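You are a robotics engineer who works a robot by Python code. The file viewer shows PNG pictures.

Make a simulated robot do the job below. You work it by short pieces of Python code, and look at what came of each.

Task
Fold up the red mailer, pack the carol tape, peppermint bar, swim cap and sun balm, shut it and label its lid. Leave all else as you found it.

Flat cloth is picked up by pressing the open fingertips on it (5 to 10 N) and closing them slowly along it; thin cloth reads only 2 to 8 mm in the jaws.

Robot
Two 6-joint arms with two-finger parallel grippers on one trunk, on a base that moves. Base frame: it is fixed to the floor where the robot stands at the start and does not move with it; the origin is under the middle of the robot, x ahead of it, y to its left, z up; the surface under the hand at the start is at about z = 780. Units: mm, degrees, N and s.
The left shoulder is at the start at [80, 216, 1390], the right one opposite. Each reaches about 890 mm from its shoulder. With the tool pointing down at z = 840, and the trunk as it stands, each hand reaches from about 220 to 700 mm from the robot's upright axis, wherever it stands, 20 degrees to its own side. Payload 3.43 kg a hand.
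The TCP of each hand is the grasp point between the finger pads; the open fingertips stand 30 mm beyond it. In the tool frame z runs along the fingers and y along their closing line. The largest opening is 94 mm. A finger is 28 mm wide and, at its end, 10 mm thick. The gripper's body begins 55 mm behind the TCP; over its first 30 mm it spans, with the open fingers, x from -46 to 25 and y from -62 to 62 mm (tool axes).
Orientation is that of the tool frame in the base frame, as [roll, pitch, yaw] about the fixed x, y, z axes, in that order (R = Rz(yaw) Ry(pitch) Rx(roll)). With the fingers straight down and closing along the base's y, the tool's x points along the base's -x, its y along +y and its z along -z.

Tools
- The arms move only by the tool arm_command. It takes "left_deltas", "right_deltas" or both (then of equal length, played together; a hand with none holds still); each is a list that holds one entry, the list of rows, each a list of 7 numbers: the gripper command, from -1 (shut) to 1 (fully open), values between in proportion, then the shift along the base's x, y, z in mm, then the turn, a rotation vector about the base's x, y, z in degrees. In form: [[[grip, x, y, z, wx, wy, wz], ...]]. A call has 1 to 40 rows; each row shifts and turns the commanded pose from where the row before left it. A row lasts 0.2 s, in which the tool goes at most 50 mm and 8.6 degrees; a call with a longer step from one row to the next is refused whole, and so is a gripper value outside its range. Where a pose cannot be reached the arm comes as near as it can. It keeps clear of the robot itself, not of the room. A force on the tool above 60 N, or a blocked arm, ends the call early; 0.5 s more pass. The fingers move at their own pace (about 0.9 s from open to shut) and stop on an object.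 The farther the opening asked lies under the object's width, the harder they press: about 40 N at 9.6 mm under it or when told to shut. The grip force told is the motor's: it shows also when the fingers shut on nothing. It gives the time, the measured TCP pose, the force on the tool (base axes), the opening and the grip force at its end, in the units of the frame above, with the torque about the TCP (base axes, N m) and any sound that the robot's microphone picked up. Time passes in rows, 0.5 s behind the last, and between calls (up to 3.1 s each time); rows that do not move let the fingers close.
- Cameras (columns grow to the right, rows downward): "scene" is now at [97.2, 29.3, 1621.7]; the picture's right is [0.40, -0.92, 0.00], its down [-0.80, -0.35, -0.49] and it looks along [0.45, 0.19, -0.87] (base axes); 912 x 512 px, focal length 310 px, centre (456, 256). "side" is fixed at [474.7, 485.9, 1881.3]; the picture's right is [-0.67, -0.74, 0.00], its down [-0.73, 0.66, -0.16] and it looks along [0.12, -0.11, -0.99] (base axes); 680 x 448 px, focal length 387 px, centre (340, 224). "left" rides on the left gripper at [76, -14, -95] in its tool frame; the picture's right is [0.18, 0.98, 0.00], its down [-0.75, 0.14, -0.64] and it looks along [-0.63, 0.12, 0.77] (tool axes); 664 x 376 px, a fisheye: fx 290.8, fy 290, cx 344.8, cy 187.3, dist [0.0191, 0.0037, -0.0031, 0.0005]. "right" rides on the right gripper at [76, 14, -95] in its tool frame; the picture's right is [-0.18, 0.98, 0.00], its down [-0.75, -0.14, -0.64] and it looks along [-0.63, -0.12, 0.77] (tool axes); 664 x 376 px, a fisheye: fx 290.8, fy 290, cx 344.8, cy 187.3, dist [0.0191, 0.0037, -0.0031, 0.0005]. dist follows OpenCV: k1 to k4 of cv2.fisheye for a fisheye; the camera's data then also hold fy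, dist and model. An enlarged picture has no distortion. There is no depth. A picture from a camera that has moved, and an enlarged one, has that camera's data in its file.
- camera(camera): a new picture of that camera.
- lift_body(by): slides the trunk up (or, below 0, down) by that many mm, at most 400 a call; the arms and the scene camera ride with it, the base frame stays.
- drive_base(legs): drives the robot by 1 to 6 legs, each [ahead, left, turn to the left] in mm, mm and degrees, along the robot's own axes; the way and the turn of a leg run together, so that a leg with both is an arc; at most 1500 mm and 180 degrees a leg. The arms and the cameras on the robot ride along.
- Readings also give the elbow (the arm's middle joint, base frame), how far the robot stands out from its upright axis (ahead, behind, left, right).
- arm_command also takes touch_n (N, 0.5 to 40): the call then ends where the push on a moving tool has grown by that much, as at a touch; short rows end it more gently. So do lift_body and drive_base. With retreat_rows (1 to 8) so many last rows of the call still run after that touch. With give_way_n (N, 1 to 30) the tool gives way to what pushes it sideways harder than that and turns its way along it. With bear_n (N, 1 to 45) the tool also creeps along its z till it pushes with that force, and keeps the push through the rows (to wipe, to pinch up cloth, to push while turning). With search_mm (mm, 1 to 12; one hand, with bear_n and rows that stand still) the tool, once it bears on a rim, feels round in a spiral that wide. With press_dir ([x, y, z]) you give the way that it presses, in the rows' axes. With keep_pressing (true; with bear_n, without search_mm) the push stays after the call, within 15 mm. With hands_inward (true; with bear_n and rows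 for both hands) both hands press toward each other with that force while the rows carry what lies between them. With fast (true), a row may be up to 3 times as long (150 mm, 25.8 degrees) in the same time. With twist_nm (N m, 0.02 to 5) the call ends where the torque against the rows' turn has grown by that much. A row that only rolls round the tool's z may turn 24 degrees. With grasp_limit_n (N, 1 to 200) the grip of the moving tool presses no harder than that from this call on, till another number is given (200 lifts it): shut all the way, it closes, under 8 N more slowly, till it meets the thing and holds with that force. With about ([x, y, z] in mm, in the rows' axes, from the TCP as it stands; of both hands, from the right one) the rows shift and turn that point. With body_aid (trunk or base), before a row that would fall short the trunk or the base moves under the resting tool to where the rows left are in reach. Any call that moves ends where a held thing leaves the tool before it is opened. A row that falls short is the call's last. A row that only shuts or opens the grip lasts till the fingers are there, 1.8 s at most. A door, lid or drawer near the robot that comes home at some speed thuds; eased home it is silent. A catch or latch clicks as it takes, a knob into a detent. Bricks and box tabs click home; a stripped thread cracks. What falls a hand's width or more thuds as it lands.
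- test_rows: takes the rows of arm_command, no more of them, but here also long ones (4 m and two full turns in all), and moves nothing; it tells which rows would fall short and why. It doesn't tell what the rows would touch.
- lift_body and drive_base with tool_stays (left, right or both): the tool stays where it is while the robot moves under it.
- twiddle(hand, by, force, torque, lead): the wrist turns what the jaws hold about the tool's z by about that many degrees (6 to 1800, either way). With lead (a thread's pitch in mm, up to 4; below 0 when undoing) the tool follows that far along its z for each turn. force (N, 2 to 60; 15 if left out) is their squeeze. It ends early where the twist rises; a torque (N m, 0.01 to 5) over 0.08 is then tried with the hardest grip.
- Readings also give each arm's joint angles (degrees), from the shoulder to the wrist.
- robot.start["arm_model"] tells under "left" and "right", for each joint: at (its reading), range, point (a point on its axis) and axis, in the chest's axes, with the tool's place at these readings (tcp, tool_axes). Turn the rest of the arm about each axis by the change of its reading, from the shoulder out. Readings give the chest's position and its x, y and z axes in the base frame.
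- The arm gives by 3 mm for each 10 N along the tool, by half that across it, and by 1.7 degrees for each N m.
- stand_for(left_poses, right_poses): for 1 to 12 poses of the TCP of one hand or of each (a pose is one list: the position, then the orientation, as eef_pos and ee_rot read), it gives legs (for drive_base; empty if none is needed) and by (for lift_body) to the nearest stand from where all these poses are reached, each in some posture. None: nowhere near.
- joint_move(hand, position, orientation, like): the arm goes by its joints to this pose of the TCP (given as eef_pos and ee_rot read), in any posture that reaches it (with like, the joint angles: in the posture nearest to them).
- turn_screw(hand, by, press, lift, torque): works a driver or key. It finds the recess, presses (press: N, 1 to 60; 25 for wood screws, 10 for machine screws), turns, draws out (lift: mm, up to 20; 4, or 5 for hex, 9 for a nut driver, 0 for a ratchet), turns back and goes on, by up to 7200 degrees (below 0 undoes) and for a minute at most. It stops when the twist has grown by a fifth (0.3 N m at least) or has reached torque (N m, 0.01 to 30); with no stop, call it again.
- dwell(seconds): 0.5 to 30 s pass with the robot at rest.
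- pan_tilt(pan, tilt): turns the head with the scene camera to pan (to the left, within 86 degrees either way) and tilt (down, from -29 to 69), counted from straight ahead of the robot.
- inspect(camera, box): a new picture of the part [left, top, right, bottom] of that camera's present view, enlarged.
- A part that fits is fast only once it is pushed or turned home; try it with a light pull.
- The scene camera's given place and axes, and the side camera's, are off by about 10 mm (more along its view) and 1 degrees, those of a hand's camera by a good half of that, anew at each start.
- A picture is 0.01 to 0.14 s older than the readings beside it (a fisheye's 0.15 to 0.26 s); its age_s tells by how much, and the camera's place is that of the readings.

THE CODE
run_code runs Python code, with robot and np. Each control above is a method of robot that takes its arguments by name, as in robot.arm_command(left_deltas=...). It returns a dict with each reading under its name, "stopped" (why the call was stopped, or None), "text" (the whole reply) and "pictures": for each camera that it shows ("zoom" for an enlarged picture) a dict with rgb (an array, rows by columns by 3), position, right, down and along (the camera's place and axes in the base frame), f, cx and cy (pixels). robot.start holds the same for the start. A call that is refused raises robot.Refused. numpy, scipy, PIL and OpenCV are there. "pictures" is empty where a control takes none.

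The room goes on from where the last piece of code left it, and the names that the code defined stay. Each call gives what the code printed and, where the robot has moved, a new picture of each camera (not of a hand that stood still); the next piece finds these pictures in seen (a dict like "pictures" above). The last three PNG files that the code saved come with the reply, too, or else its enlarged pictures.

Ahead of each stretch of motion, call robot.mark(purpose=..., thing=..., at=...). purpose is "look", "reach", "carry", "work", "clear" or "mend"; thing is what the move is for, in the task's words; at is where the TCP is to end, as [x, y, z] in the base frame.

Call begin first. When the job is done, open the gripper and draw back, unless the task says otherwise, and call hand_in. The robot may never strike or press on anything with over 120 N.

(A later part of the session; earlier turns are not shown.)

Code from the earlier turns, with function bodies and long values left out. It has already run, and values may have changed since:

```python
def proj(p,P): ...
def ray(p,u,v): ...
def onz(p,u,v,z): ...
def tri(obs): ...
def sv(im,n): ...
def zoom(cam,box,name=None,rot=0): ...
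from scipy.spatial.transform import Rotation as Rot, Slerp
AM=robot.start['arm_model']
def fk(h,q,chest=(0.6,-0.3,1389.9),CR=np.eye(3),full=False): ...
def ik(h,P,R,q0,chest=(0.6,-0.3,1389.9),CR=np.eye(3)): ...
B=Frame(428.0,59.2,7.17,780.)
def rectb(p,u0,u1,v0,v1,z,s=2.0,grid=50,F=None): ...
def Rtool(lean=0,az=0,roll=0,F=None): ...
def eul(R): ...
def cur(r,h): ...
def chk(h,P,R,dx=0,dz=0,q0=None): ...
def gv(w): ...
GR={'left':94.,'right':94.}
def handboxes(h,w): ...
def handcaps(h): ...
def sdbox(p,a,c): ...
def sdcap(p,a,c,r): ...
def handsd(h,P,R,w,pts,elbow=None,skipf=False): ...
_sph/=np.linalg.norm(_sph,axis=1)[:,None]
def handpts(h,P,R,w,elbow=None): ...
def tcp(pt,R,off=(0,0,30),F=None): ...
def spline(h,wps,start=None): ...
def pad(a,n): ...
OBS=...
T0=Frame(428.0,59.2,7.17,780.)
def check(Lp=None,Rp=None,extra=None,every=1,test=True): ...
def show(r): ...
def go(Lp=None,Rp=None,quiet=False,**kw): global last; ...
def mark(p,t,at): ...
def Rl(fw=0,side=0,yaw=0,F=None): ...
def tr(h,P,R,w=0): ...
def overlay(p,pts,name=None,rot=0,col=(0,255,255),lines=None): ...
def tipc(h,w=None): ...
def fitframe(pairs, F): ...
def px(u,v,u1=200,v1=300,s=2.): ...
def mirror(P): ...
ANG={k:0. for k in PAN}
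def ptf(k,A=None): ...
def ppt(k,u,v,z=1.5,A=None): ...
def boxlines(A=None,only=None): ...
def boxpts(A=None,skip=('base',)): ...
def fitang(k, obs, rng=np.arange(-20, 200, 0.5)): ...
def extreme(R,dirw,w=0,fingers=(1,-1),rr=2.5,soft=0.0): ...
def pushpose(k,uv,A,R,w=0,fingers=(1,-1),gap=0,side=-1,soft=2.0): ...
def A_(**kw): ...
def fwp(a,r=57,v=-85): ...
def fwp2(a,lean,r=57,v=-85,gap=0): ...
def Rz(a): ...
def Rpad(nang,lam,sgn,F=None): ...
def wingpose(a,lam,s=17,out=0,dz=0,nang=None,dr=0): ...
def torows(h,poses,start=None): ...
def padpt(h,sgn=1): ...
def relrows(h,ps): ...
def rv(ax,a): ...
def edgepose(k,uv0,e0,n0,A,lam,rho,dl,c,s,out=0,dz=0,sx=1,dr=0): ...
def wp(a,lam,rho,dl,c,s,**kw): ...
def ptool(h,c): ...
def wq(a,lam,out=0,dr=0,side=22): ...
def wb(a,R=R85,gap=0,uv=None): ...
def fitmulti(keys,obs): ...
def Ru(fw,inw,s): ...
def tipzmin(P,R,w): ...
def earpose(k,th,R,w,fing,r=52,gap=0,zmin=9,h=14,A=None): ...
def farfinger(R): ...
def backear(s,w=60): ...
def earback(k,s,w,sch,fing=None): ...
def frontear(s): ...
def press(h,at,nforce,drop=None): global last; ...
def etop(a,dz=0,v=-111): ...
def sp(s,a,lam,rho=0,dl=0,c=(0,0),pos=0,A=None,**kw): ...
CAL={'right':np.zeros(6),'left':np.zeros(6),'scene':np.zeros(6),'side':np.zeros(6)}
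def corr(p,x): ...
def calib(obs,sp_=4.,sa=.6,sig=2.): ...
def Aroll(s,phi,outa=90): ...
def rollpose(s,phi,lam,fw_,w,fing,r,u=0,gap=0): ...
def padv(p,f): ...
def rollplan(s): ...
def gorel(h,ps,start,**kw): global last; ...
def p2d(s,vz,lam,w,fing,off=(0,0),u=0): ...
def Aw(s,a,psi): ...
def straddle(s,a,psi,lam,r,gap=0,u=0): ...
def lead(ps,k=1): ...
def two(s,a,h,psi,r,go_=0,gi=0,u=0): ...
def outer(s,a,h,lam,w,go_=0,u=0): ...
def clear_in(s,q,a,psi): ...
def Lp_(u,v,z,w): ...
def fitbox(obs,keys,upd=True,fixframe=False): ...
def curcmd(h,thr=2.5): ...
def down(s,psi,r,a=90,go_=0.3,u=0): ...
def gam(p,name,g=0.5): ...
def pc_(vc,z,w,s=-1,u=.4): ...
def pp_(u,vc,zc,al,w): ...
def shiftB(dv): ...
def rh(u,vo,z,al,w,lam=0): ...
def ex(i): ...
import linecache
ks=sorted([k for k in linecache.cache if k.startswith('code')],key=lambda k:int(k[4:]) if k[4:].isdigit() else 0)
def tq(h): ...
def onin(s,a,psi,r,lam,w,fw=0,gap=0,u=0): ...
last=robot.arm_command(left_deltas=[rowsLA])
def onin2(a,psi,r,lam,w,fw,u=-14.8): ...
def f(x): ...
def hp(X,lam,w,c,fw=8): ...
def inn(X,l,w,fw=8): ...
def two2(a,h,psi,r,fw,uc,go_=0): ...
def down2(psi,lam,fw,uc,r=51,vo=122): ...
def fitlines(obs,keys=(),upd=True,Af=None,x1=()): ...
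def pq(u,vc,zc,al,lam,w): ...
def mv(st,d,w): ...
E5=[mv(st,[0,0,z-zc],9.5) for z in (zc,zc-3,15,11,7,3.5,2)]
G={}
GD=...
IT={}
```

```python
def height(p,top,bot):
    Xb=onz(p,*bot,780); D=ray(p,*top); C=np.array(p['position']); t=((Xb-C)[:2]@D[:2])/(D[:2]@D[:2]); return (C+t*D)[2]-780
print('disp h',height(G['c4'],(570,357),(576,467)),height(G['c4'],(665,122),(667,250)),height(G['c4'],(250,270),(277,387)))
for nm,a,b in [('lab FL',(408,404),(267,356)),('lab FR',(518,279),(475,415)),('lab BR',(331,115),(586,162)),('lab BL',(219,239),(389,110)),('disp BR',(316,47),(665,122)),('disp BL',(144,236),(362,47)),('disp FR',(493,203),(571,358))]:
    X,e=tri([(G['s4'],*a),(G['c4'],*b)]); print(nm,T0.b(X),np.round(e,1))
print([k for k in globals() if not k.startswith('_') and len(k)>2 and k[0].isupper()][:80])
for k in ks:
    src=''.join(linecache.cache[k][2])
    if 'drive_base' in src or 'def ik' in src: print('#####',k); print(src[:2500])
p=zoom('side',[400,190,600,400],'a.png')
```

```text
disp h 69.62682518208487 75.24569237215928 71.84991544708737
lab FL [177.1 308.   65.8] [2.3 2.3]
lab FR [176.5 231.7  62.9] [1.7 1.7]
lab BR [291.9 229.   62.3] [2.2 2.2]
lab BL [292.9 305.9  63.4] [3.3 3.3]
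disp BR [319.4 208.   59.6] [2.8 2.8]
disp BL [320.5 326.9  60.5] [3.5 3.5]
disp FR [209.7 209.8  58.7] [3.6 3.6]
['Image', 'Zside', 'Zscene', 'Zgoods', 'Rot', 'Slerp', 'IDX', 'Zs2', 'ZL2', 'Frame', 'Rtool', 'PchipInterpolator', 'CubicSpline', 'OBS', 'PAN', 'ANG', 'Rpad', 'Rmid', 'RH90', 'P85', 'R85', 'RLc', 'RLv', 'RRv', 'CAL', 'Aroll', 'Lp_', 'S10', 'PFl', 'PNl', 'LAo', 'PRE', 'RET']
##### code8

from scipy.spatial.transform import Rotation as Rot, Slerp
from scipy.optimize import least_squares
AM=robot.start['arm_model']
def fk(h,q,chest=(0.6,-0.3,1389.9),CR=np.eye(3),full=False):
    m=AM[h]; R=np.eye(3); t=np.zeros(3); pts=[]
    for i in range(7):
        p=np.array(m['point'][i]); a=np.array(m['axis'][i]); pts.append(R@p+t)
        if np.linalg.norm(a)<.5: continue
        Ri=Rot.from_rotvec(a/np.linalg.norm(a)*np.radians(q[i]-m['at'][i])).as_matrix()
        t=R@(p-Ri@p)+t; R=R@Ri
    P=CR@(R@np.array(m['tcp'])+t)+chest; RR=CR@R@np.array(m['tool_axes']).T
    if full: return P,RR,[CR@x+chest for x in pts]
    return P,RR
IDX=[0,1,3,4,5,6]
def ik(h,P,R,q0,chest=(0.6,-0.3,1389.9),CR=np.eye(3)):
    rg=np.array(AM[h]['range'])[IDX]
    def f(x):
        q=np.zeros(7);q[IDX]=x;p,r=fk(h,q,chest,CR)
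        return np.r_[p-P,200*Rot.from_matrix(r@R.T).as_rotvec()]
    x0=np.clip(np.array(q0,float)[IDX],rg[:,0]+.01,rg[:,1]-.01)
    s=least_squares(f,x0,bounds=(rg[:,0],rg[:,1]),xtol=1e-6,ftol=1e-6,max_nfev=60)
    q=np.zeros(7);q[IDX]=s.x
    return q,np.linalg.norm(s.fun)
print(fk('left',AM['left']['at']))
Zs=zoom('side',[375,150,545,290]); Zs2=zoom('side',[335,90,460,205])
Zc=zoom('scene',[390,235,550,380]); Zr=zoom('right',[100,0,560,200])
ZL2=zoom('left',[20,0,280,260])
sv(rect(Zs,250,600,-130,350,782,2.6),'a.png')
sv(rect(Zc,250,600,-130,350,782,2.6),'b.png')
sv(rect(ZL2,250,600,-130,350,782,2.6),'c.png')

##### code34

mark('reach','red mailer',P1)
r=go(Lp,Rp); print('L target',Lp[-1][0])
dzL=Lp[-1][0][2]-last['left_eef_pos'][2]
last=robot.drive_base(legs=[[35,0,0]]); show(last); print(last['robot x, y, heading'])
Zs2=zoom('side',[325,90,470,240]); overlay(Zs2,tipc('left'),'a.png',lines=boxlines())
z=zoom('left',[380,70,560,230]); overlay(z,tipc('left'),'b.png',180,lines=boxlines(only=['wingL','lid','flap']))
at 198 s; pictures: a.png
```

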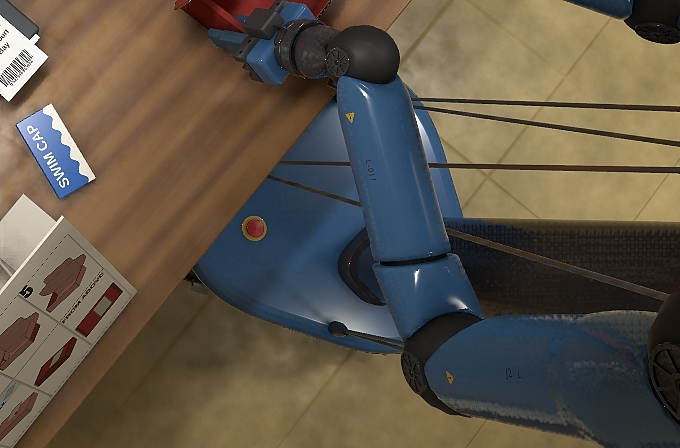

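```python
OBS['disp']=([175,200,0],[326,334,73]); OBS.pop('cap',None)
print(np.array(AM['left']['range']))
def Ry(yaw,fw=0):   # camera points opposite to base direction 'yaw'
    return Rot.from_euler('z',yaw,degrees=True).as_matrix()@Rot.from_euler('y',-fw,degrees=True).as_matrix()@np.diag([-1.,1,-1])
def gp(c,yaw,z,fw=0,w=80):
    R=Ry(yaw,fw); return (np.array([c[0],c[1],780+z+14*np.sin(np.radians(abs(fw)))])-R@[0,0,30],R,w)
def keyposes(fm=12):
    K={'tape':gp(IT['tape']['c'],IT['tape']['yaw'],2,0,88),'mint':gp(IT['mint']['c'],IT['mint']['yaw'],1,fm,70),'cap':gp(IT['cap']['c'],IT['cap']['yaw'],1,0,75),'balm':gp(IT['balm']['c'],IT['balm']['yaw'],1.5,0,56),
       'balm+':gp(IT['balm']['c'],IT['balm']['yaw'],95,0,56),'mint+':gp(IT['mint']['c'],IT['mint']['yaw'],95,fm,56),
       'p1':gp(B.w([8,-48,0]),B.yaw,6,0,75),'p2':gp(B.w([5,42,0]),B.yaw,5,fm,56),'p1+':gp(B.w([-5,-48,0]),B.yaw,90,0,75),'p2+':gp(B.w([-5,42,0]),B.yaw,90,0,75)}
    return K
def evalst(h,K,x,y,hd,dz,q0=None,verbose=False):
    CR=Rot.from_euler('z',hd,degrees=True).as_matrix(); ch=np.array([x,y,1390.+dz]); rg=np.array(AM[h]['range']); out={}
    for k,(P,R,w) in K.items():
        q,e=ik(h,P,R,q0 or [0,0,0,90,0,-90,0],ch,CR); el=fk(h,q,ch,CR,True)[2][3]
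        X=T0.b(handpts(h,P,R,w,el)); sh=fk(h,q,ch,CR,True)[2][1]
        X=np.vstack([X]+[T0.b(sh+t*(el-sh)+58*_sph) for t in (.5,.75,1)])
        d={n:sdbox(X,np.array(a),np.array(c)).min() for n,(a,c) in OBS.items() if n!='table'}; n=min(d,key=d.get)
        out[k]=(round(e,1),q.round(0),n,round(d[n]),el.round(0))
        if verbose: print(k,*out[k])
    return out
K=keyposes()
for st_ in [(34,0,0,0),(78,0,0,-250),(90,60,-20,-80),(100,80,-25,-80),(105,130,0,-150),(105,130,-12,-100)]:
    print('--',st_); evalst('left',K,*st_,verbose=True)
```

```text
[[-107.  107.]
 [ -66.  124.]
 [   0.    0.]
 [   2.  147.]
 [-164.  164.]
 [-115.  115.]
 [-172.  172.]]
-- (34, 0, 0, 0)
tape 28.7 [ 31.  52.   0.  12.  -0. -59. -87.] card 43 [ 379.  373. 1197.]
mint 50.9 [  4.  52.   0.  12.  -1. -45.   2.] disp 34 [ 422.  237. 1198.]
cap 0.0 [ 24.   7.   0.  86.  -0. -93. -36.] card 22 [ 188.  249. 1035.]
balm 94.4 [  15.   54.    0.   12.   -0.  -51. -105.] wall 17 [ 418.  299. 1208.]
balm+ 61.5 [  15.   61.    0.   12.   -0.  -62. -105.] wall 17 [ 437.  305. 1249.]
mint+ 15.0 [  4.  60.   0.  12.  -0. -58.   2.] disp 65 [ 445.  239. 1241.]
p1 0.0 [-37.  15.   0.  76.   0. -91.  45.] blades 128 [ 218.  138. 1050.]
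p2 0.0 [-32.  -1.   0.  96.  -8. -86.  41.] blades 218 [ 139.  200. 1027.]
p1+ 0.0 [ -38.   14.    0.   93.    0. -107.   46.] blades 144 [ 212.  139. 1048.]
p2+ 0.0 [ -28.    5.    0.  105.    0. -110.   37.] cardlow 224 [ 173.  183. 1032.]
-- (78, 0, 0, -250)
tape 7.2 [  33.   44.    0.   72.   -0. -115.  -89.] card -5 [392. 368. 907.]
mint 0.0 [   4.   48.    0.   65.   -0. -101.    2.] disp 34 [450. 238. 924.]
cap 73.4 [  27.    1.    0.  131.   -0. -115.  -39.] card 22 [198. 236. 779.]
balm 0.0 [  16.   71.    0.   19.   -0.  -90. -106.] wall 17 [ 497.  315. 1055.]
balm+ 0.0 [  16.   72.    0.   34.   -0. -105. -106.] wall 17 [ 499.  316. 1061.]
mint+ 0.0 [   4.   55.    0.   70.   -0. -112.    2.] disp 65 [473. 240. 960.]
p1 70.2 [ -40.   11.    0.  121.    0. -115.   49.] blades 128 [237. 148. 791.]
p2 49.9 [ -37.   -2.    0.  138.  -11. -115.   38.] cardlow 173 [179. 200. 777.]
p1+ 114.9 [ -42.   11.    0.  132.    0. -115.   50.] blades 144 [237. 145. 792.]
p2+ 121.4 [ -32.   -1.    0.  145.    0. -115.   41.] cardlow 172 [184. 199. 777.]
-- (90, 60, -20, -80)
tape 0.0 [  56.   24.    0.   76.   -0. -101.  -92.] card 5 [387. 343. 995.]
mint 0.0 [ 23.  27.   0.  71.  -1. -86.   3.] disp 34 [ 437.  245. 1005.]
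cap 0.0 [  51.  -11.    0.  120.   -0. -109.  -43.] card 22 [212. 219. 947.]
balm 0.0 [  37.   43.    0.   44.   -0.  -87. -106.] wall 17 [ 500.  314. 1069.]
balm+ 0.0 [  37.   42.    0.   62.   -0. -104. -106.] wall 17 [ 499.  314. 1067.]
mint+ 0.0 [  23.   30.    0.   84.   -1. -102.    3.] disp 65 [ 451.  246. 1014.]
p1 0.0 [ -31.    4.    0.  106.    0. -109.   59.] blades 128 [276. 190. 951.]
p2 0.0 [ -30.  -13.    0.  122.  -11. -103.   56.] cardlow 106 [210. 270. 949.]
p1+ 29.7 [ -32.    3.    0.  120.    0. -115.   61.] blades 144 [271. 193. 950.]
p2+ 31.2 [ -24.  -10.    0.  133.    0. -115.   52.] cardlow 116 [219. 254. 947.]
-- (100, 80, -25, -80)
tape 0.0 [  62.   20.    0.   82.   -0. -103.  -93.] card 8 [391. 339. 983.]
mint 0.0 [ 27.  23.   0.  78.  -1. -89.   4.] disp 34 [438. 249. 990.]
cap 0.0 [  58.  -15.    0.  123.   -0. -109.  -45.] card 22 [216. 211. 950.]
balm 0.0 [  42.   36.    0.   56.   -0.  -92. -106.] wall 17 [ 497.  312. 1040.]
balm+ 0.0 [  42.   37.    0.   71.   -0. -108. -106.] wall 17 [ 502.  314. 1045.]
mint+ 0.0 [  27.   26.    0.   90.   -1. -104.    4.] disp 65 [ 455.  249. 1001.]
p1 0.0 [ -29.    2.    0.  108.    0. -110.   63.] blades 128 [292. 201. 949.]
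p2 0.0 [ -31.  -15.    0.  123.  -11. -103.   61.] cardlow 85 [232. 287. 950.]
p1+ 30.4 [ -31.    1.    0.  121.    0. -115.   65.] blades 144 [287. 206. 948.]
p2+ 30.6 [ -23.  -12.    0.  134.    0. -115.   57.] cardlow 98 [237. 271. 948.]
-- (105, 130, 0, -150)
tape 0.0 [  22.   25.    0.   87.   -0. -113.  -78.] card -25 [360. 416. 929.]
mint 0.0 [ -8.  40.   0.  62.  -3. -90.  14.] disp 34 [441. 308. 984.]
cap 21.3 [   7.   -8.    0.  129.   -0. -115.  -19.] cardmid 15 [169. 344. 876.]
balm 0.0 [  5.  50.   0.  43.  -0. -93. -95.] wall 17 [ 484.  374. 1035.]
balm+ 0.0 [   5.   52.    0.   57.   -0. -108.  -95.] wall 17 [ 490.  375. 1044.]
mint+ 0.0 [  -8.   43.    0.   72.   -3. -104.   13.] card 61 [ 458.  305. 1002.]
p1 0.0 [ -54.   25.    0.   89.    0. -114.   63.] blades 128 [294. 195. 927.]
p2 0.0 [ -55.    9.    0.  111.  -12. -115.   58.] cardlow 92 [240. 268. 889.]
p1+ 45.2 [ -55.   24.    0.  101.    0. -115.   64.] blades 144 [289. 195. 925.]
p2+ 62.8 [ -50.    9.    0.  121.    0. -115.   58.] cardlow 86 [246. 273. 889.]
-- (105, 130, -12, -100)
tape 0.0 [  38.   19.    0.   88.   -0. -107.  -82.] card -24 [363. 391. 959.]
mint 0.0 [  5.  30.   0.  70.  -3. -88.  13.] disp 34 [439. 299. 995.]
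cap 0.0 [  25.  -14.    0.  126.   -0. -112.  -24.] card 20 [178. 313. 929.]
balm 0.0 [ 20.  40.   0.  53.  -0. -93. -97.] wall 17 [ 486.  361. 1036.]
balm+ 0.0 [  20.   41.    0.   67.   -0. -109.  -97.] wall 17 [ 492.  362. 1043.]
mint+ 0.0 [   5.   33.    0.   82.   -3. -103.   12.] disp 65 [ 455.  297. 1007.]
p1 0.0 [ -45.   16.    0.   93.    0. -109.   65.] blades 128 [303. 210. 953.]
p2 0.0 [ -46.    0.    0.  113.  -12. -108.   63.] cardlow 71 [248. 291. 928.]
p1+ 28.8 [ -46.   16.    0.  105.    0. -115.   67.] blades 144 [300. 207. 953.]
p2+ 40.7 [ -41.    2.    0.  123.    0. -115.   61.] cardlow 78 [258. 285. 929.]
at 198 s; pictures: none, as the robot has not moved
```

```python
Wd={'A':((418,99),(680,107)),'B':((422,108),(680,147)),'C':((282,163),(680,167)),'D':((272,177),(680,300))}
C0=np.array(p['position'])
def plane(k):
    n=np.cross(ray(p,*Wd[k][0]),ray(p,*Wd[k][1])); n/=np.linalg.norm(n); return n,n@C0
for a,b in (('A','C'),('A','D'),('B','C'),('B','D')):
    n1,d1=plane(a); n2,d2=plane(b); n1=n1*[1,-1,1]
    pts=[np.r_[np.linalg.solve(np.array([n1[:2],n2[:2]]),[d1-n1[2]*z,d2-n2[2]*z]),z] for z in (200,760,1300)]
    print(a,b,np.round(pts))
for z in (150,250): print(z,[onz(p,*q,z)[:2].round() for q in [(198,272),(225,305),(340,345),(420,105),(380,75),(340,329),(255,228)]])
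print('table edge',[T0.w([-143,v,0])[:2].round() for v in (-150,0,100,200,300)])
def keyposes(fm=10):
    K={'tape':gp(IT['tape']['c'],IT['tape']['yaw'],2,0,88),'mint':gp(IT['mint']['c'],IT['mint']['yaw'],1,0,70),'cap':gp(IT['cap']['c'],IT['cap']['yaw'],1,0,75),'balm':gp(IT['balm']['c'],IT['balm']['yaw'],1.5,0,56),
       'balm+':gp(IT['balm']['c'],IT['balm']['yaw'],95,0,56),
       'p1':gp(B.w([8,-48,0]),B.yaw,6,0,75),'p2':gp(B.w([5,42,0]),B.yaw,5,0,56),'p1+':gp(B.w([-3,-48,0]),B.yaw,85,fm,75),'p2+':gp(B.w([-3,42,0]),B.yaw,85,fm,75)}
    return K
K=keyposes()
for st_ in [(90,60,-20,-40),(100,60,-25,0),(100,70,-28,0),(100,60,-25,-25),(95,40,-30,0)]:
    print('--',st_); evalst('left',K,*st_,verbose=True)
```

```text
A C [[ 250.  103.  200.]
 [ 174.   65.  760.]
 [ 100.   29. 1300.]]
A D [[ 255.   99.  200.]
 [ 132.  109.  760.]
 [  13.  119. 1300.]]
B C [[ 261.  115.  200.]
 [ 163.   53.  760.]
 [  68.   -6. 1300.]]
B D [[ 270.  108.  200.]
 [ 110.   96.  760.]
 [ -43.   85. 1300.]]
150 [array([105., 271.]), array([ 21., 276.]), array([-189.,  158.]), array([  38., -317.]), array([ 139., -301.]), array([-168.,  136.]), array([ 90., 122.])]
250 [array([126., 283.]), array([ 47., 288.]), array([-151.,  177.]), array([  63., -271.]), array([ 159., -255.]), array([-131.,  156.]), array([112., 143.])]
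table edge [array([ 305., -107.]), array([286.,  41.]), array([274., 141.]), array([261., 240.]), array([249., 339.])]
-- (90, 60, -20, -40)
tape 0.0 [ 56.  24.   0.  69.  -0. -93. -92.] card 5 [ 387.  343. 1035.]
mint 0.0 [ 23.  39.   0.  44.  -0. -83.   3.] wall 44 [ 495.  249. 1091.]
cap 0.0 [  51.  -12.    0.  113.   -0. -102.  -43.] card 22 [207. 216. 988.]
balm 0.0 [  37.   47.    0.   30.   -0.  -76. -106.] wall 17 [ 515.  319. 1128.]
balm+ 0.0 [  37.   42.    0.   56.   -0.  -98. -106.] wall 17 [ 496.  313. 1104.]
p1 0.0 [ -31.    3.    0.  100.    0. -102.   59.] blades 128 [272. 194. 990.]
p2 0.0 [ -22.   -9.    0.  112.    0. -103.   51.] cardlow 133 [222. 251. 987.]
p1+ 0.0 [ -38.    2.    0.  115.  -10. -112.   63.] blades 142 [264. 195. 989.]
p2+ 0.0 [ -30.  -11.    0.  128.   -9. -112.   55.] cardlow 126 [218. 260. 987.]
-- (100, 60, -25, 0)
tape 0.0 [ 64.  23.   0.  64.  -0. -87. -95.] card 15 [ 400.  332. 1071.]
mint 0.0 [ 30.  35.   0.  43.  -0. -78.   1.] wall 44 [ 502.  241. 1116.]
cap 0.0 [ 62. -14.   0. 108.  -0. -94. -48.] card 22 [ 222.  191. 1030.]
balm 0.0 [  44.   46.    0.   24.   -0.  -69. -108.] wall 17 [ 533.  313. 1163.]
balm+ 0.0 [  44.   37.    0.   57.   -0.  -94. -108.] wall 17 [ 500.  302. 1125.]
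p1 0.0 [-27.  -2.   0.  97.   0. -96.  61.] blades 128 [ 279.  202. 1027.]
p2 0.0 [-19. -14.   0. 109.   0. -95.  52.] cardlow 150 [ 226.  257. 1030.]
p1+ 0.0 [ -36.   -4.    0.  114.  -10. -106.   66.] blades 142 [ 269.  211. 1026.]
p2+ 0.0 [ -28.  -17.    0.  126.   -9. -104.   59.] cardlow 138 [ 220.  279. 1033.]
-- (100, 70, -28, 0)
tape 0.0 [ 68.  22.   0.  66.  -0. -88. -95.] card 17 [ 401.  330. 1067.]
mint 0.0 [ 33.  33.   0.  47.  -0. -80.   1.] wall 44 [ 499.  241. 1106.]
cap 0.0 [ 65. -15.   0. 109.  -0. -94. -49.] card 22 [ 225.  187. 1031.]
balm 0.0 [  47.   41.    0.   32.   -0.  -74. -108.] wall 17 [ 524.  310. 1142.]
balm+ 0.0 [  47.   36.    0.   60.   -0.  -95. -108.] wall 17 [ 500.  301. 1117.]
p1 0.0 [-26.  -2.   0.  98.   0. -96.  62.] blades 128 [ 284.  206. 1027.]
p2 0.0 [-17. -15.   0. 110.   0. -95.  54.] cardlow 145 [ 232.  263. 1030.]
p1+ 0.0 [ -34.   -4.    0.  114.  -10. -106.   68.] blades 142 [ 276.  215. 1026.]
p2+ 0.0 [ -27.  -18.    0.  126.   -9. -104.   61.] cardmid 131 [ 228.  285. 1034.]
-- (100, 60, -25, -25)
tape 0.0 [ 64.  22.   0.  69.  -0. -92. -95.] card 14 [ 397.  330. 1044.]
mint 0.0 [ 30.  33.   0.  51.  -0. -84.   1.] wall 44 [ 493.  241. 1083.]
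cap 0.0 [ 62. -14.   0. 113.  -0. -99. -48.] card 22 [ 222.  191. 1005.]
balm 0.0 [  44.   41.    0.   38.   -0.  -79. -108.] wall 17 [ 514.  307. 1115.]
balm+ 0.0 [  44.   37.    0.   61.   -0.  -98. -108.] wall 17 [ 499.  302. 1100.]
p1 0.0 [ -27.   -2.    0.  102.    0. -100.   61.] blades 128 [ 279.  201. 1002.]
p2 0.0 [-19. -14.   0. 113.   0. -99.  52.] cardlow 135 [ 226.  257. 1005.]
p1+ 0.0 [ -36.   -3.    0.  117.  -10. -111.   65.] blades 142 [ 273.  205. 1001.]
p2+ 0.0 [ -28.  -16.    0.  129.   -9. -108.   58.] cardlow 124 [ 224.  273. 1007.]
-- (95, 40, -30, 0)
tape 0.0 [ 73.  26.   0.  58.  -0. -85. -99.] card 27 [ 415.  319. 1082.]
mint 0.0 [ 38.  34.   0.  45.  -0. -79.  -2.] wall 44 [ 503.  221. 1111.]
cap 0.0 [ 73. -11.   0. 106.  -0. -95. -55.] card 22 [ 246.  162. 1028.]
balm 0.3 [  52.   51.    0.   12.   -0.  -63. -112.] wall 17 [ 554.  303. 1191.]
balm+ 0.0 [  52.   38.    0.   55.   -0.  -93. -112.] wall 17 [ 507.  284. 1129.]
p1 0.0 [-20.  -7.   0. 103.   0. -96.  58.] blades 128 [ 267.  192. 1026.]
p2 0.0 [ -9. -19.   0. 113.   0. -94.  48.] cardlow 171 [ 209.  238. 1035.]
p1+ 0.0 [ -29.   -9.    0.  119.  -10. -106.   64.] blades 142 [ 260.  206. 1027.]
p2+ 0.0 [ -19.  -23.    0.  130.   -9. -101.   55.] cardlow 156 [ 202.  267. 1042.]
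at 198 s; pictures: none, as the robot has not moved
```

```python
ANG.update(front=91,back=90.5,lid=7)
BOXK=('front','back','lid','flap','wingL','wingR','outL','outR','stripL','stripR')
def bx(keys=BOXK,A=None): bp=boxpts(A); return {k:bp[k] for k in keys}
st=E5[-1]
l1=[mv(st,[0,-1,15],24),mv(st,[0,-1,28],26),mv(st,[-3,-1,62],26),mv(st,[-8,0,98],30)]
Rm=Slerp([0,1],Rot.from_matrix([st[1],Ry(IT['tape']['yaw'])]))
W1=gp([585,425],IT['tape']['yaw'],125,0,70)
Ll=l1+spline('left',[(tcp([-5,250,130],Rm(.45).as_matrix()),Rm(.45).as_matrix(),45,5),(W1[0],W1[1],70,6)],start=l1[-1])
R0_=Rl(0,0,0)
Rr=spline('right',[(tcp([-9,-81,25],R0_),R0_,94,2),(tcp([-22,-83,90],R0_),R0_,94,3),(tcp([-45,-125,112],Rl(6,0,0)),Rl(6,0,0),94,4)])
check(Ll,Rr,extra=bx())
rowsL=torows('left',Ll,start=st); print(np.linalg.norm(np.array(rowsL)[:,1:4],axis=1).max(),np.linalg.norm(np.array(rowsL)[:,4:],axis=1).max())
evalst('left',{'W1':W1},100,70,-28,0,verbose=True);evalst('left',{'W1':W1},67,35,-14,0,verbose=True)
```

```text
left n 15 ikerr 0.0 qmin [ -32.6  -20.1    0.    78.1  -23.5 -107.8  -79.8] qmax [ 24.4  27.8   0.  132.2   6.5 -65.9  45.6] dq 15.7 step 58.8 6.6
   {'card': (-4, 12), 'table': (9, 0), 'cardmid': (35, 11), 'front': (16, 0), 'outL': (1, 0), 'stripL': (0, 0)}
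right n 9 ikerr 0.0 qmin [ -20.4   -5.5    0.    92.9   -0.6 -110.6    5.6] qmax [-14.4   2.5   0.  120.1   0.6 -95.   11.7] dq 4.9 step 26.4 1.5
   {'table': (8, 0), 'lid': (22, 2), 'flap': (12, 1), 'wingR': (22, 2), 'outR': (5, 0), 'stripR': (5, 0)}
   hands apart 65 at 0
    every row is in reach
58.83389000448724 6.58929826929609
W1 3.8 [  61.    5.    0.  111.   -0. -115.  -89.] disp 52 [ 329.  260. 1032.]
W1 0.0 [  41.   15.    0.   98.   -0. -113.  -83.] card 51 [ 312.  285. 1050.]
at 198 s; pictures: scene, side
```

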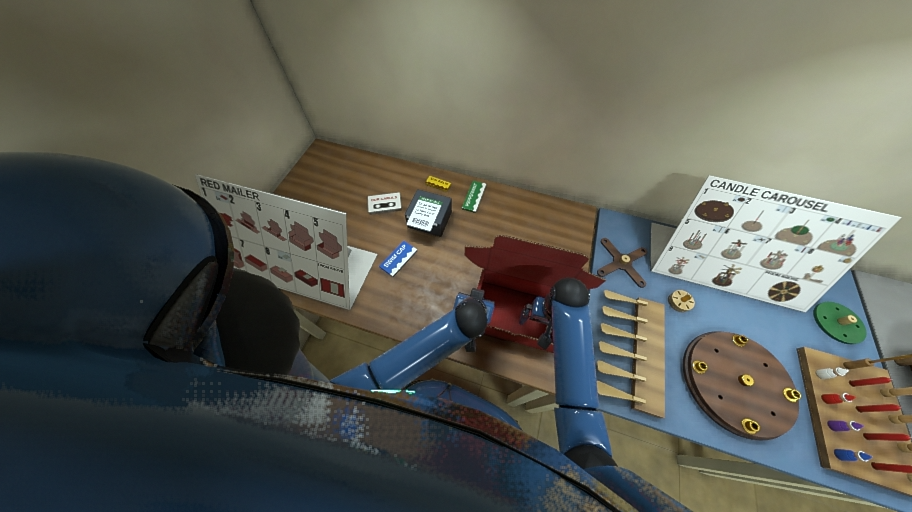

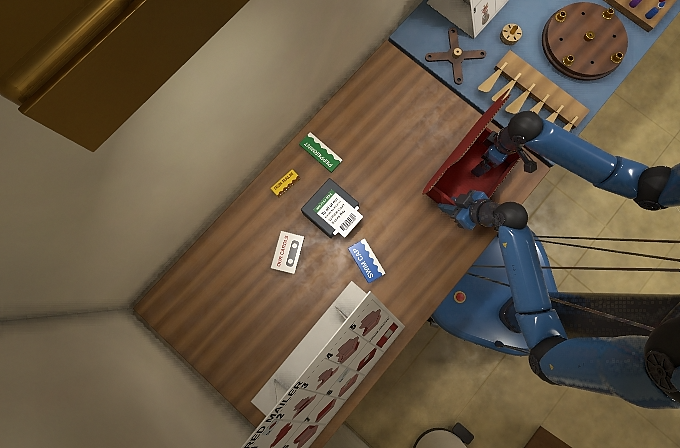

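```python
Rw=Rm(.75).as_matrix(); W1=(np.array([600,395,780+112.])-Rw@[0,0,30],Rw,70)
R2=Rm(.4).as_matrix()
Ll=l1+spline('left',[(tcp([12,232,125],R2),R2,45,4),(W1[0],W1[1],70,6)],start=l1[-1])
check(Ll,Rr,extra=bx())
rowsL=torows('left',Ll,start=st); mx=np.linalg.norm(np.array(rowsL)[:,1:4],axis=1).max(),np.linalg.norm(np.array(rowsL)[:,4:],axis=1).max(); print(mx)
evalst('left',{'W1':W1},100,70,-28,0,verbose=True);evalst('left',{'W1':W1},67,35,-14,0,verbose=True)
print(robot.test_rows(left_deltas=[rowsL])['text'])
```

```text
left n 14 ikerr 0.0 qmin [ -32.6  -18.5    0.    82.9  -23.5 -100.6  -61.5] qmax [ 22.6  23.    0.  129.4   7.  -65.9  45.6] dq 17.5 step 55.2 7.2
   {'card': (16, 11), 'disp': (34, 13), 'table': (9, 0), 'front': (16, 0), 'outL': (1, 0), 'stripL': (0, 0)}
right n 9 ikerr 0.0 qmin [ -20.4   -5.5    0.    92.9   -0.6 -110.6    5.6] qmax [-14.4   2.5   0.  120.1   0.6 -95.   11.7] dq 4.9 step 26.4 1.5
   {'table': (8, 0), 'lid': (22, 2), 'flap': (12, 1), 'wingR': (22, 2), 'outR': (5, 0), 'stripR': (5, 0)}
   hands apart 65 at 0
    every row is in reach
(np.float64(55.22803534269141), np.float64(7.188325384686635))
W1 0.0 [  60.    0.    0.  114.    6. -108.  -69.] disp 34 [ 306.  244. 1028.]
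W1 0.0 [  40.   10.    0.  101.    6. -105.  -64.] disp 34 [ 288.  269. 1040.]
every row is in reach
at 198 s; pictures: scene, side
```

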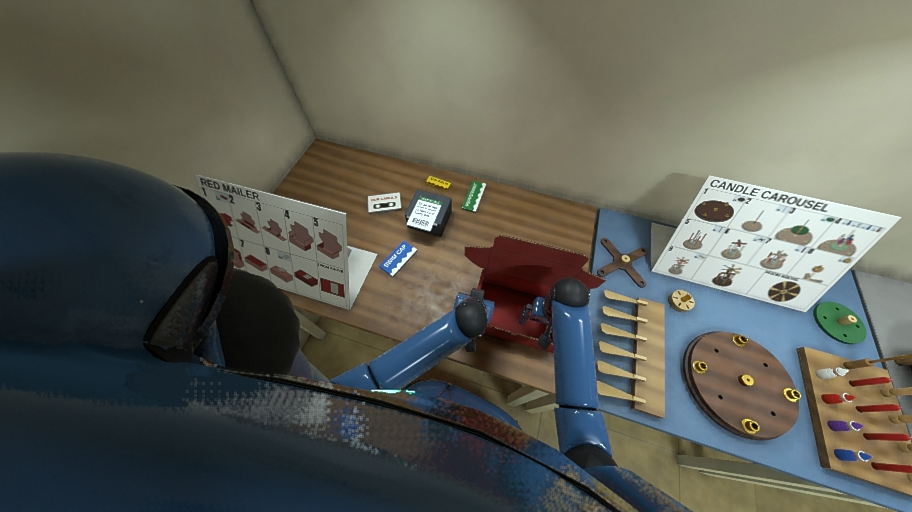

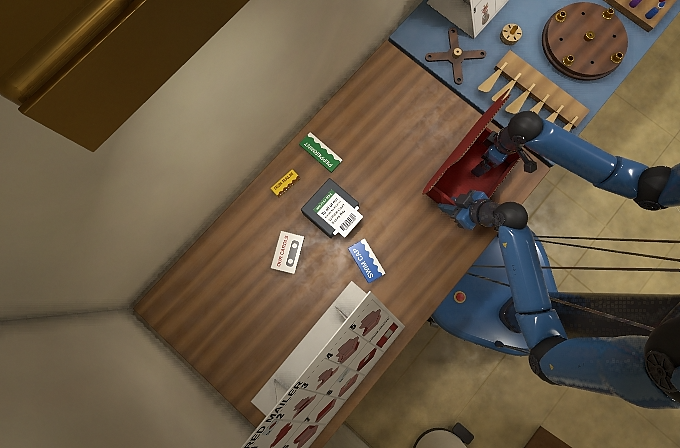

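```python
def auto(h,wps,start=None,vmax=44,rmax=8.3):
    """wps (P,R,w[,minrows]); smooth path with row limits"""
    s0=start or (*curcmd(h),GR[h]); prev=[s0]+[w[:3] for w in wps]
    n=[max(w[3] if len(w)>3 else 1,int(np.ceil(np.linalg.norm(w[0]-p[0])/vmax)),int(np.ceil(Rot.from_matrix(w[1]@p[1].T).magnitude()*57.3/rmax))) for w,p in zip(wps,prev)]
    for it in range(30):
        ps=spline(h,[(w[0],w[1],w[2],k) for w,k in zip(wps,n)],start=s0)
        d=np.linalg.norm(np.diff([s0[0]]+[p[0] for p in ps],axis=0),axis=1)
        if d.max()<49: break
        n[int(np.searchsorted(np.cumsum(n),np.argmax(d)+1))]+=1
    return ps
def go2(Lp=None,Rp=None,sL=None,sR=None,quiet=False,**kw):
    global last
    n=max(len(Lp or []),len(Rp or []))
    if Lp: kw['left_deltas']=[torows('left',pad(Lp,n),start=sL)]
    if Rp: kw['right_deltas']=[torows('right',pad(Rp,n),start=sR)]
    last=robot.arm_command(**kw)
    if Lp: GR['left']=Lp[-1][2]
    if Rp: GR['right']=Rp[-1][2]
    if not quiet: show(last)
    return last
W1=(np.array([605,368,780+112.])-Rw@[0,0,30],Rw,70)
Ll=l1+auto('left',[(tcp([14,228,125],R2),R2,45),W1],start=l1[-1])
check(Ll,Rr,extra=bx())
mark('clear','red mailer; left hand on its way to the carol tape',W1[0])
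go2(Ll,Rr,sL=st)
Zb=zoom('side',[410,90,560,240]); overlay(Zb,[],'a.png',lines=boxlines(None,BOXK))
```

```text
left n 15 ikerr 0.0 qmin [ -32.6  -18.3    0.    84.2  -23.5 -100.4  -58.4] qmax [ 19.5  22.1   0.  129.1   6.4 -65.9  45.6] dq 17.2 step 44.6 7.2
   {'card': (35, 12), 'disp': (34, 14), 'table': (9, 0), 'front': (16, 0), 'outL': (1, 0), 'stripL': (0, 0)}
right n 9 ikerr 0.0 qmin [ -20.4   -5.5    0.    92.9   -0.6 -110.6    5.6] qmax [-14.4   2.5   0.  120.1   0.6 -95.   11.7] dq 4.9 step 26.4 1.5
   {'table': (8, 0), 'lid': (22, 2), 'flap': (12, 1), 'wingR': (22, 2), 'outR': (5, 0), 'stripR': (5, 0)}
   hands apart 65 at 0
    every row is in reach
left tcp [598.5 368.3 921.5] tip(box) [199.5 347.7 111.9] rot [174.    7.5 139.3] F(box) [ 0.5 -0.4 -0.7] w 69.8 gf 0.1
right tcp [ 434.3 -138.8  921.1] tip(box) [ -41.2 -127.8  111.2] rot [ 179.7    5.6 -171.2] F(box) [ 0.1 -0.4  0.1] w 94.1 gf 0.0
stopped: None | t 202.3 | chest [34.6, 2.0, 1390.5] | left joints allow a turn about the tool's z of: [110.0, -230.0] right joints allow a turn about the tool's z of: [160.0, -170.0] stops so far: 3, the hardest at 76 N
at 202 s; pictures: scene, right, left, side, a.png
```

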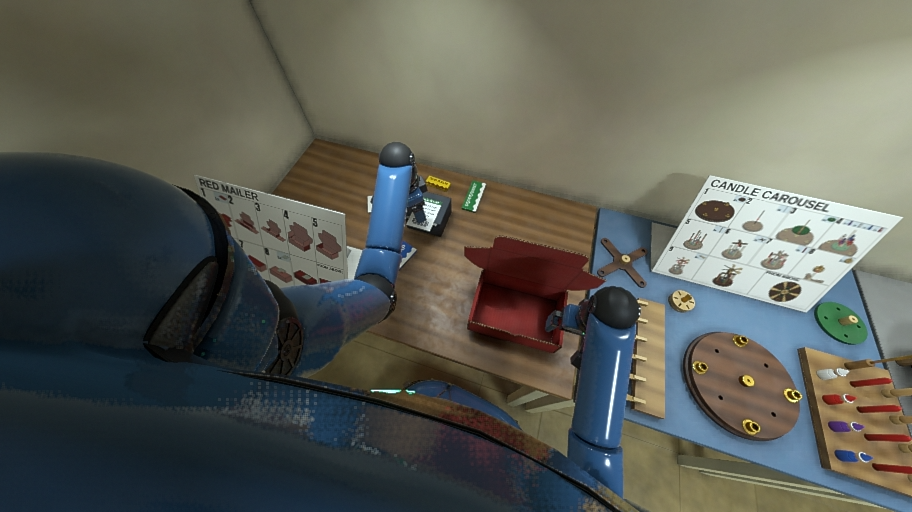

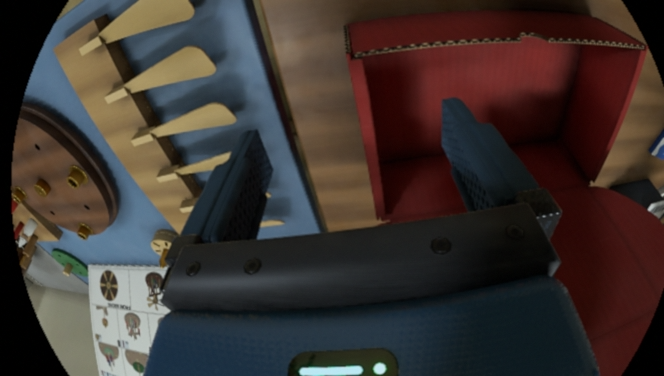

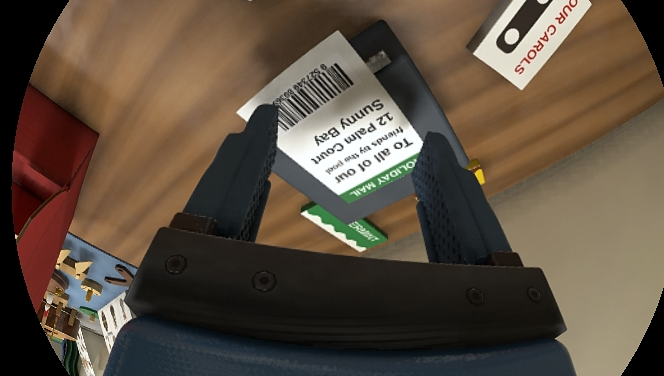

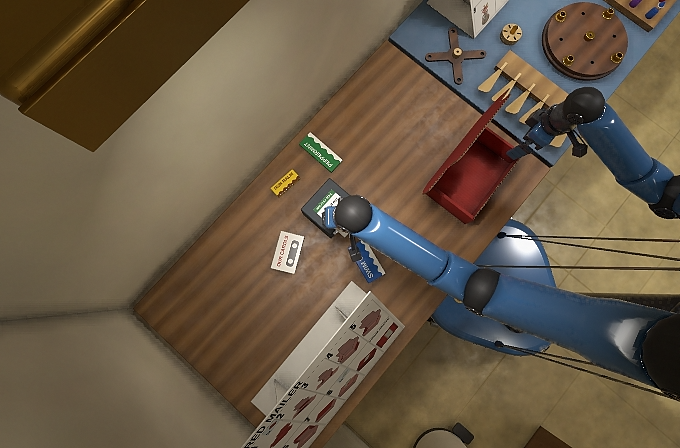

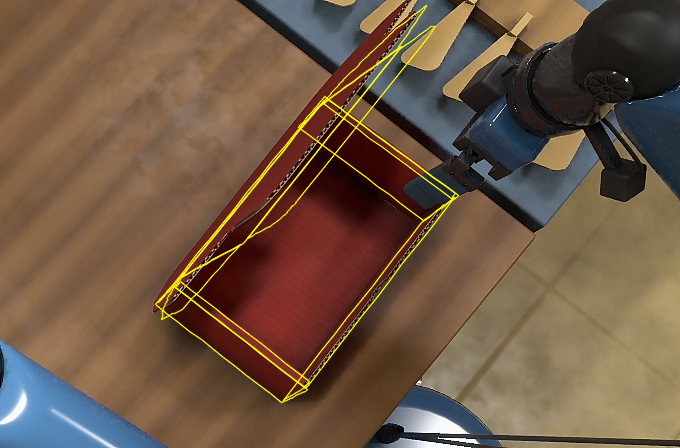

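```python
G['l1']=zoom('left',[220,10,480,230],'b.png')
def leg(x,y,hd):
    x0,y0,h0=last['robot x, y, heading']; th=np.radians(hd-h0); d=Rot.from_euler('z',-(h0+np.degrees(th)/2),degrees=True).as_matrix()[:2,:2]@[x-x0,y-y0]
    if abs(th)>1e-6: d=d/(np.sin(th/2)/(th/2))
    return [float(d[0]),float(d[1]),float(hd-h0)]
print(leg(100,70,-28))
mark('reach','carol tape',cur(last,'left')[0])
last=robot.drive_base(legs=[leg(100,70,-28)],tool_stays='left'); show(last); print(last['robot x, y, heading'],last['trunk travel left (down, up)'])
```

```text
[47.20135384995093, 85.26412040060193, -27.8]
left tcp [601.4 362.4 920.4] tip(box) [201.2 341.5 110.8] rot [174.2   7.1 138.2] F(box) [-0.9 -0.4 -0.5] w 69.8 gf 0.0
right tcp [ 385.4 -240.1  921.4] tip(box) [-105.  -222.   111.5] rot [179.7   5.6 160.3] F(box) [0.9 0.3 0. ] w 94.1 gf 0.1
stopped: None | t 206.9 | chest [101.6, 71.2, 1389.6] | stops so far: 3, the hardest at 76 N
[103.1, 71.3, -28.3] [-722.0, 118.0]
at 207 s; pictures: scene, right, left, side, b.png
```

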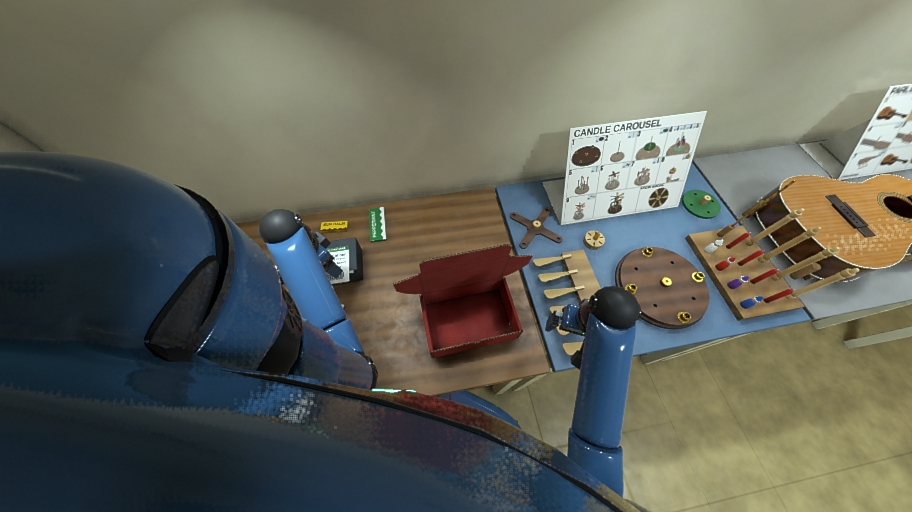

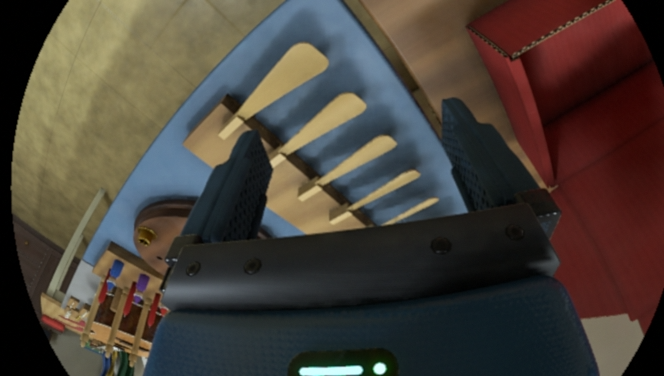

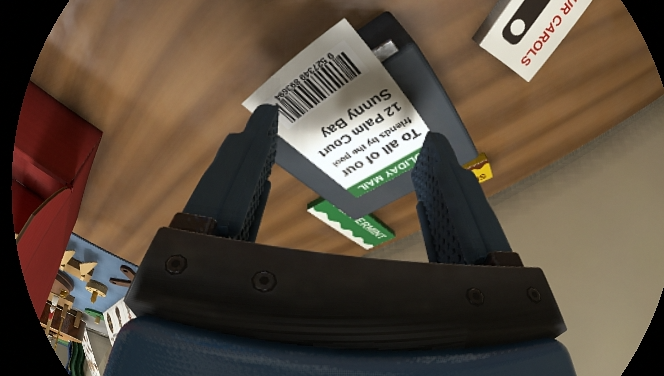

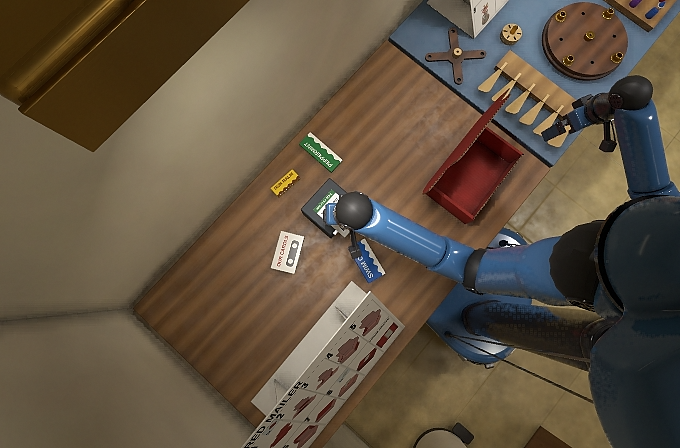

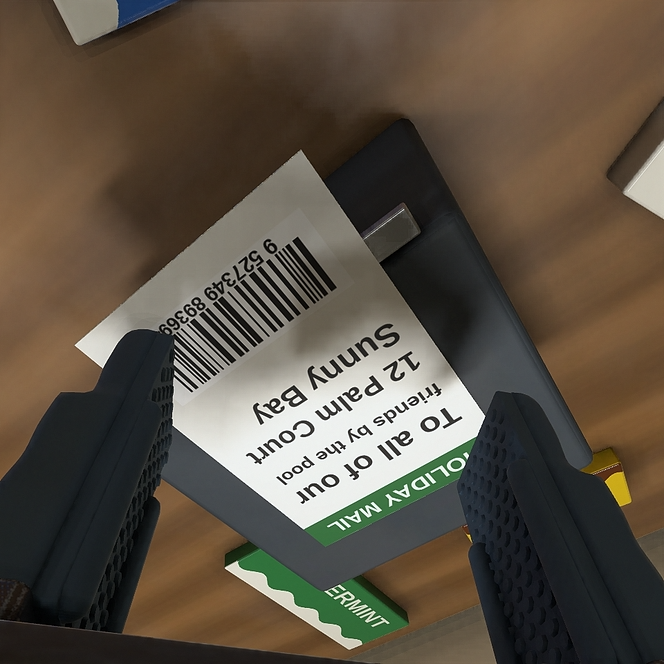

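```python
it=IT['tape']
H=gp(it['c'],it['yaw'],32,0,88)
Ll=auto('left',[gp([634,488],it['yaw']+3,98,2,84),H])
check(Ll,None,extra=bx())
mark('reach','carol tape',gp(it['c'],it['yaw'],2)[0])
go2(Ll,None)
def itlines(it,z=None):
    c=np.array([it['c'][0],it['c'][1],780+(it['H'] if z is None else z)]); a=np.radians(it['yaw']); d=np.array([np.cos(a),np.sin(a),0])*it['L']/2; e=np.array([-np.sin(a),np.cos(a),0])*it['W']/2
    Q=[c+d+e,c+d-e,c-d-e,c-d+e]; return list(zip(Q,Q[1:]+Q[:1]))
pl=corr(zoom('left',[180,0,520,300]),CAL['left']); overlay(pl,tipc('left'),'a.png',lines=itlines(it))
ps=zoom('side',[255,210,335,290]); overlay(ps,tipc('left'),'b.png',lines=itlines(it))
```

```text
left n 6 ikerr 0.0 qmin [  55.8    0.2    0.    72.9    0.  -109.   -95.6] qmax [ 68.2  20.7   0.  113.8   4.3 -93.6 -70.1] dq 10.5 step 44.7 3.5
   {'card': (19, 5), 'disp': (30, 2), 'table': (32, 5)}
   hands apart 355 at 0
    every row is in reach
left tcp [646.4 531.9 844.8] tip(box) [266.6 503.1  34.8] rot [180.    0.2 124.3] F(box) [-0.3  0.1  0. ] w 87.5 gf 0.1
right tcp [ 386.5 -240.5  920.5] tip(box) [-104.  -222.6  110.6] rot [179.7   5.6 160.3] F(box) [-0.4  0.8 -0.1] w 94.1 gf 0.1
stopped: None | t 208.5 | chest [101.6, 72.7, 1390.8] | left joints allow a turn about the tool's z of: [70.0, -260.0] stops so far: 3, the hardest at 76 N
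at 208 s; pictures: scene, left, side, a.png, b.png
```

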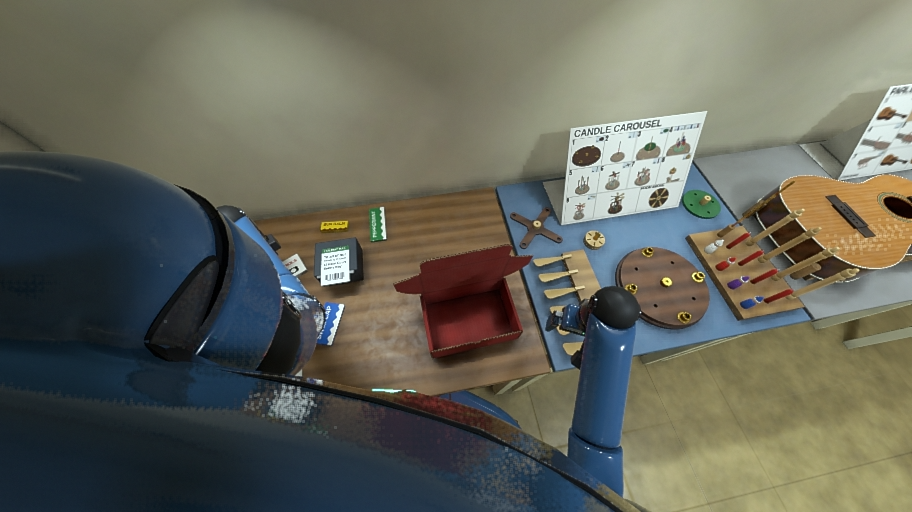

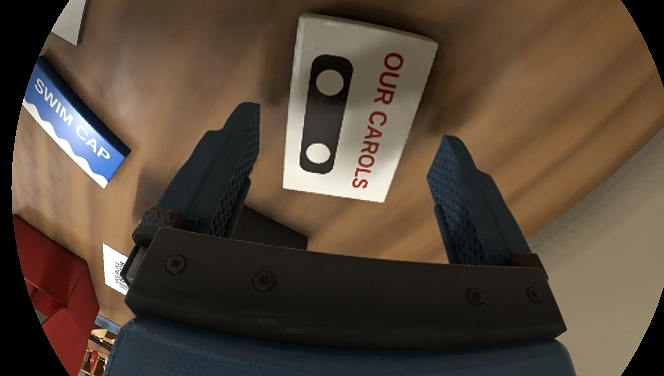

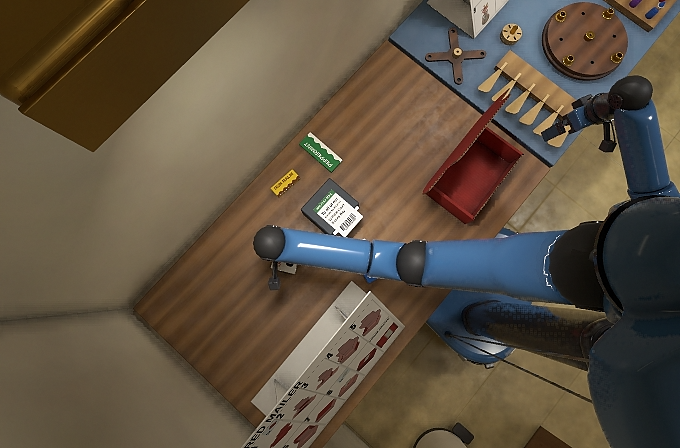

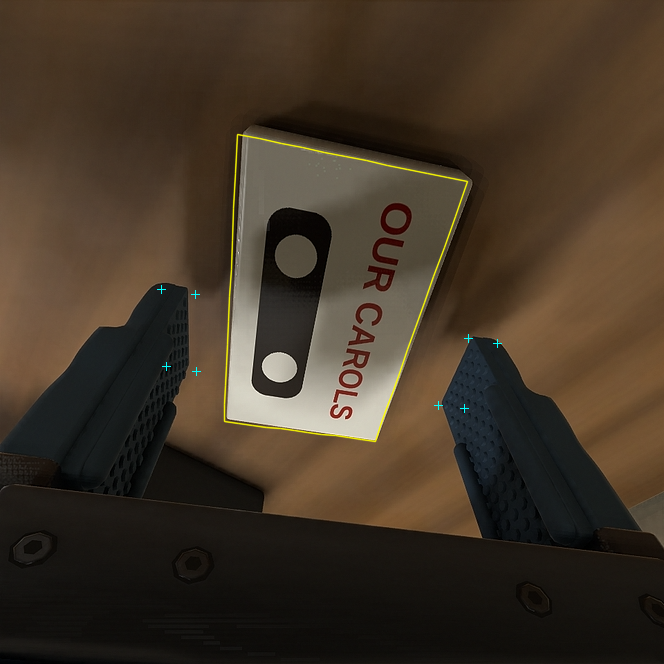

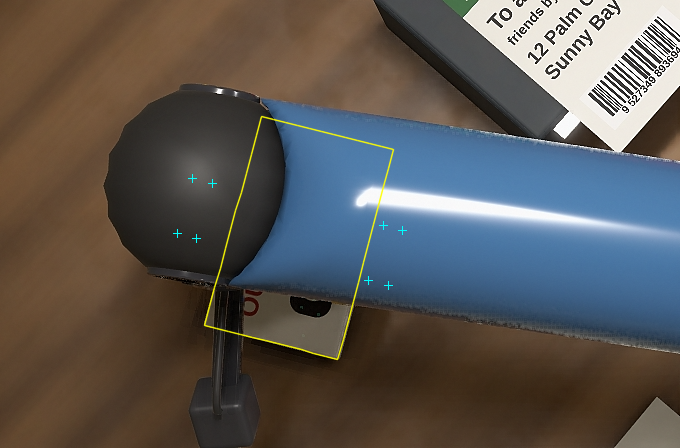

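```python
c=it['c']+Ry(it['yaw'])@[0,1,0]
def pick(it,c,z=2.5,wo=88,lift=22,N=20):
    ps=[gp(c,it['yaw'],zz,0,w) for zz,w in ((17,wo),(6,wo),(z,wo),(z,0))]
    go2(ps,None,quiet=True,grasp_limit_n=N)
    print('grip',last['left_grip_width'],last['left_grip_force'],last['left_ft_force'],T0.b(cur(last,'left')[0]+cur(last,'left')[1]@[0,0,30]),last['stopped'])
pick(it,c)
```

```text
grip 68.1 18.4 [-0.2, 1.2, 2.8] [274.4 442.3   0.2] None
at 211 s; pictures: scene, left, side
```

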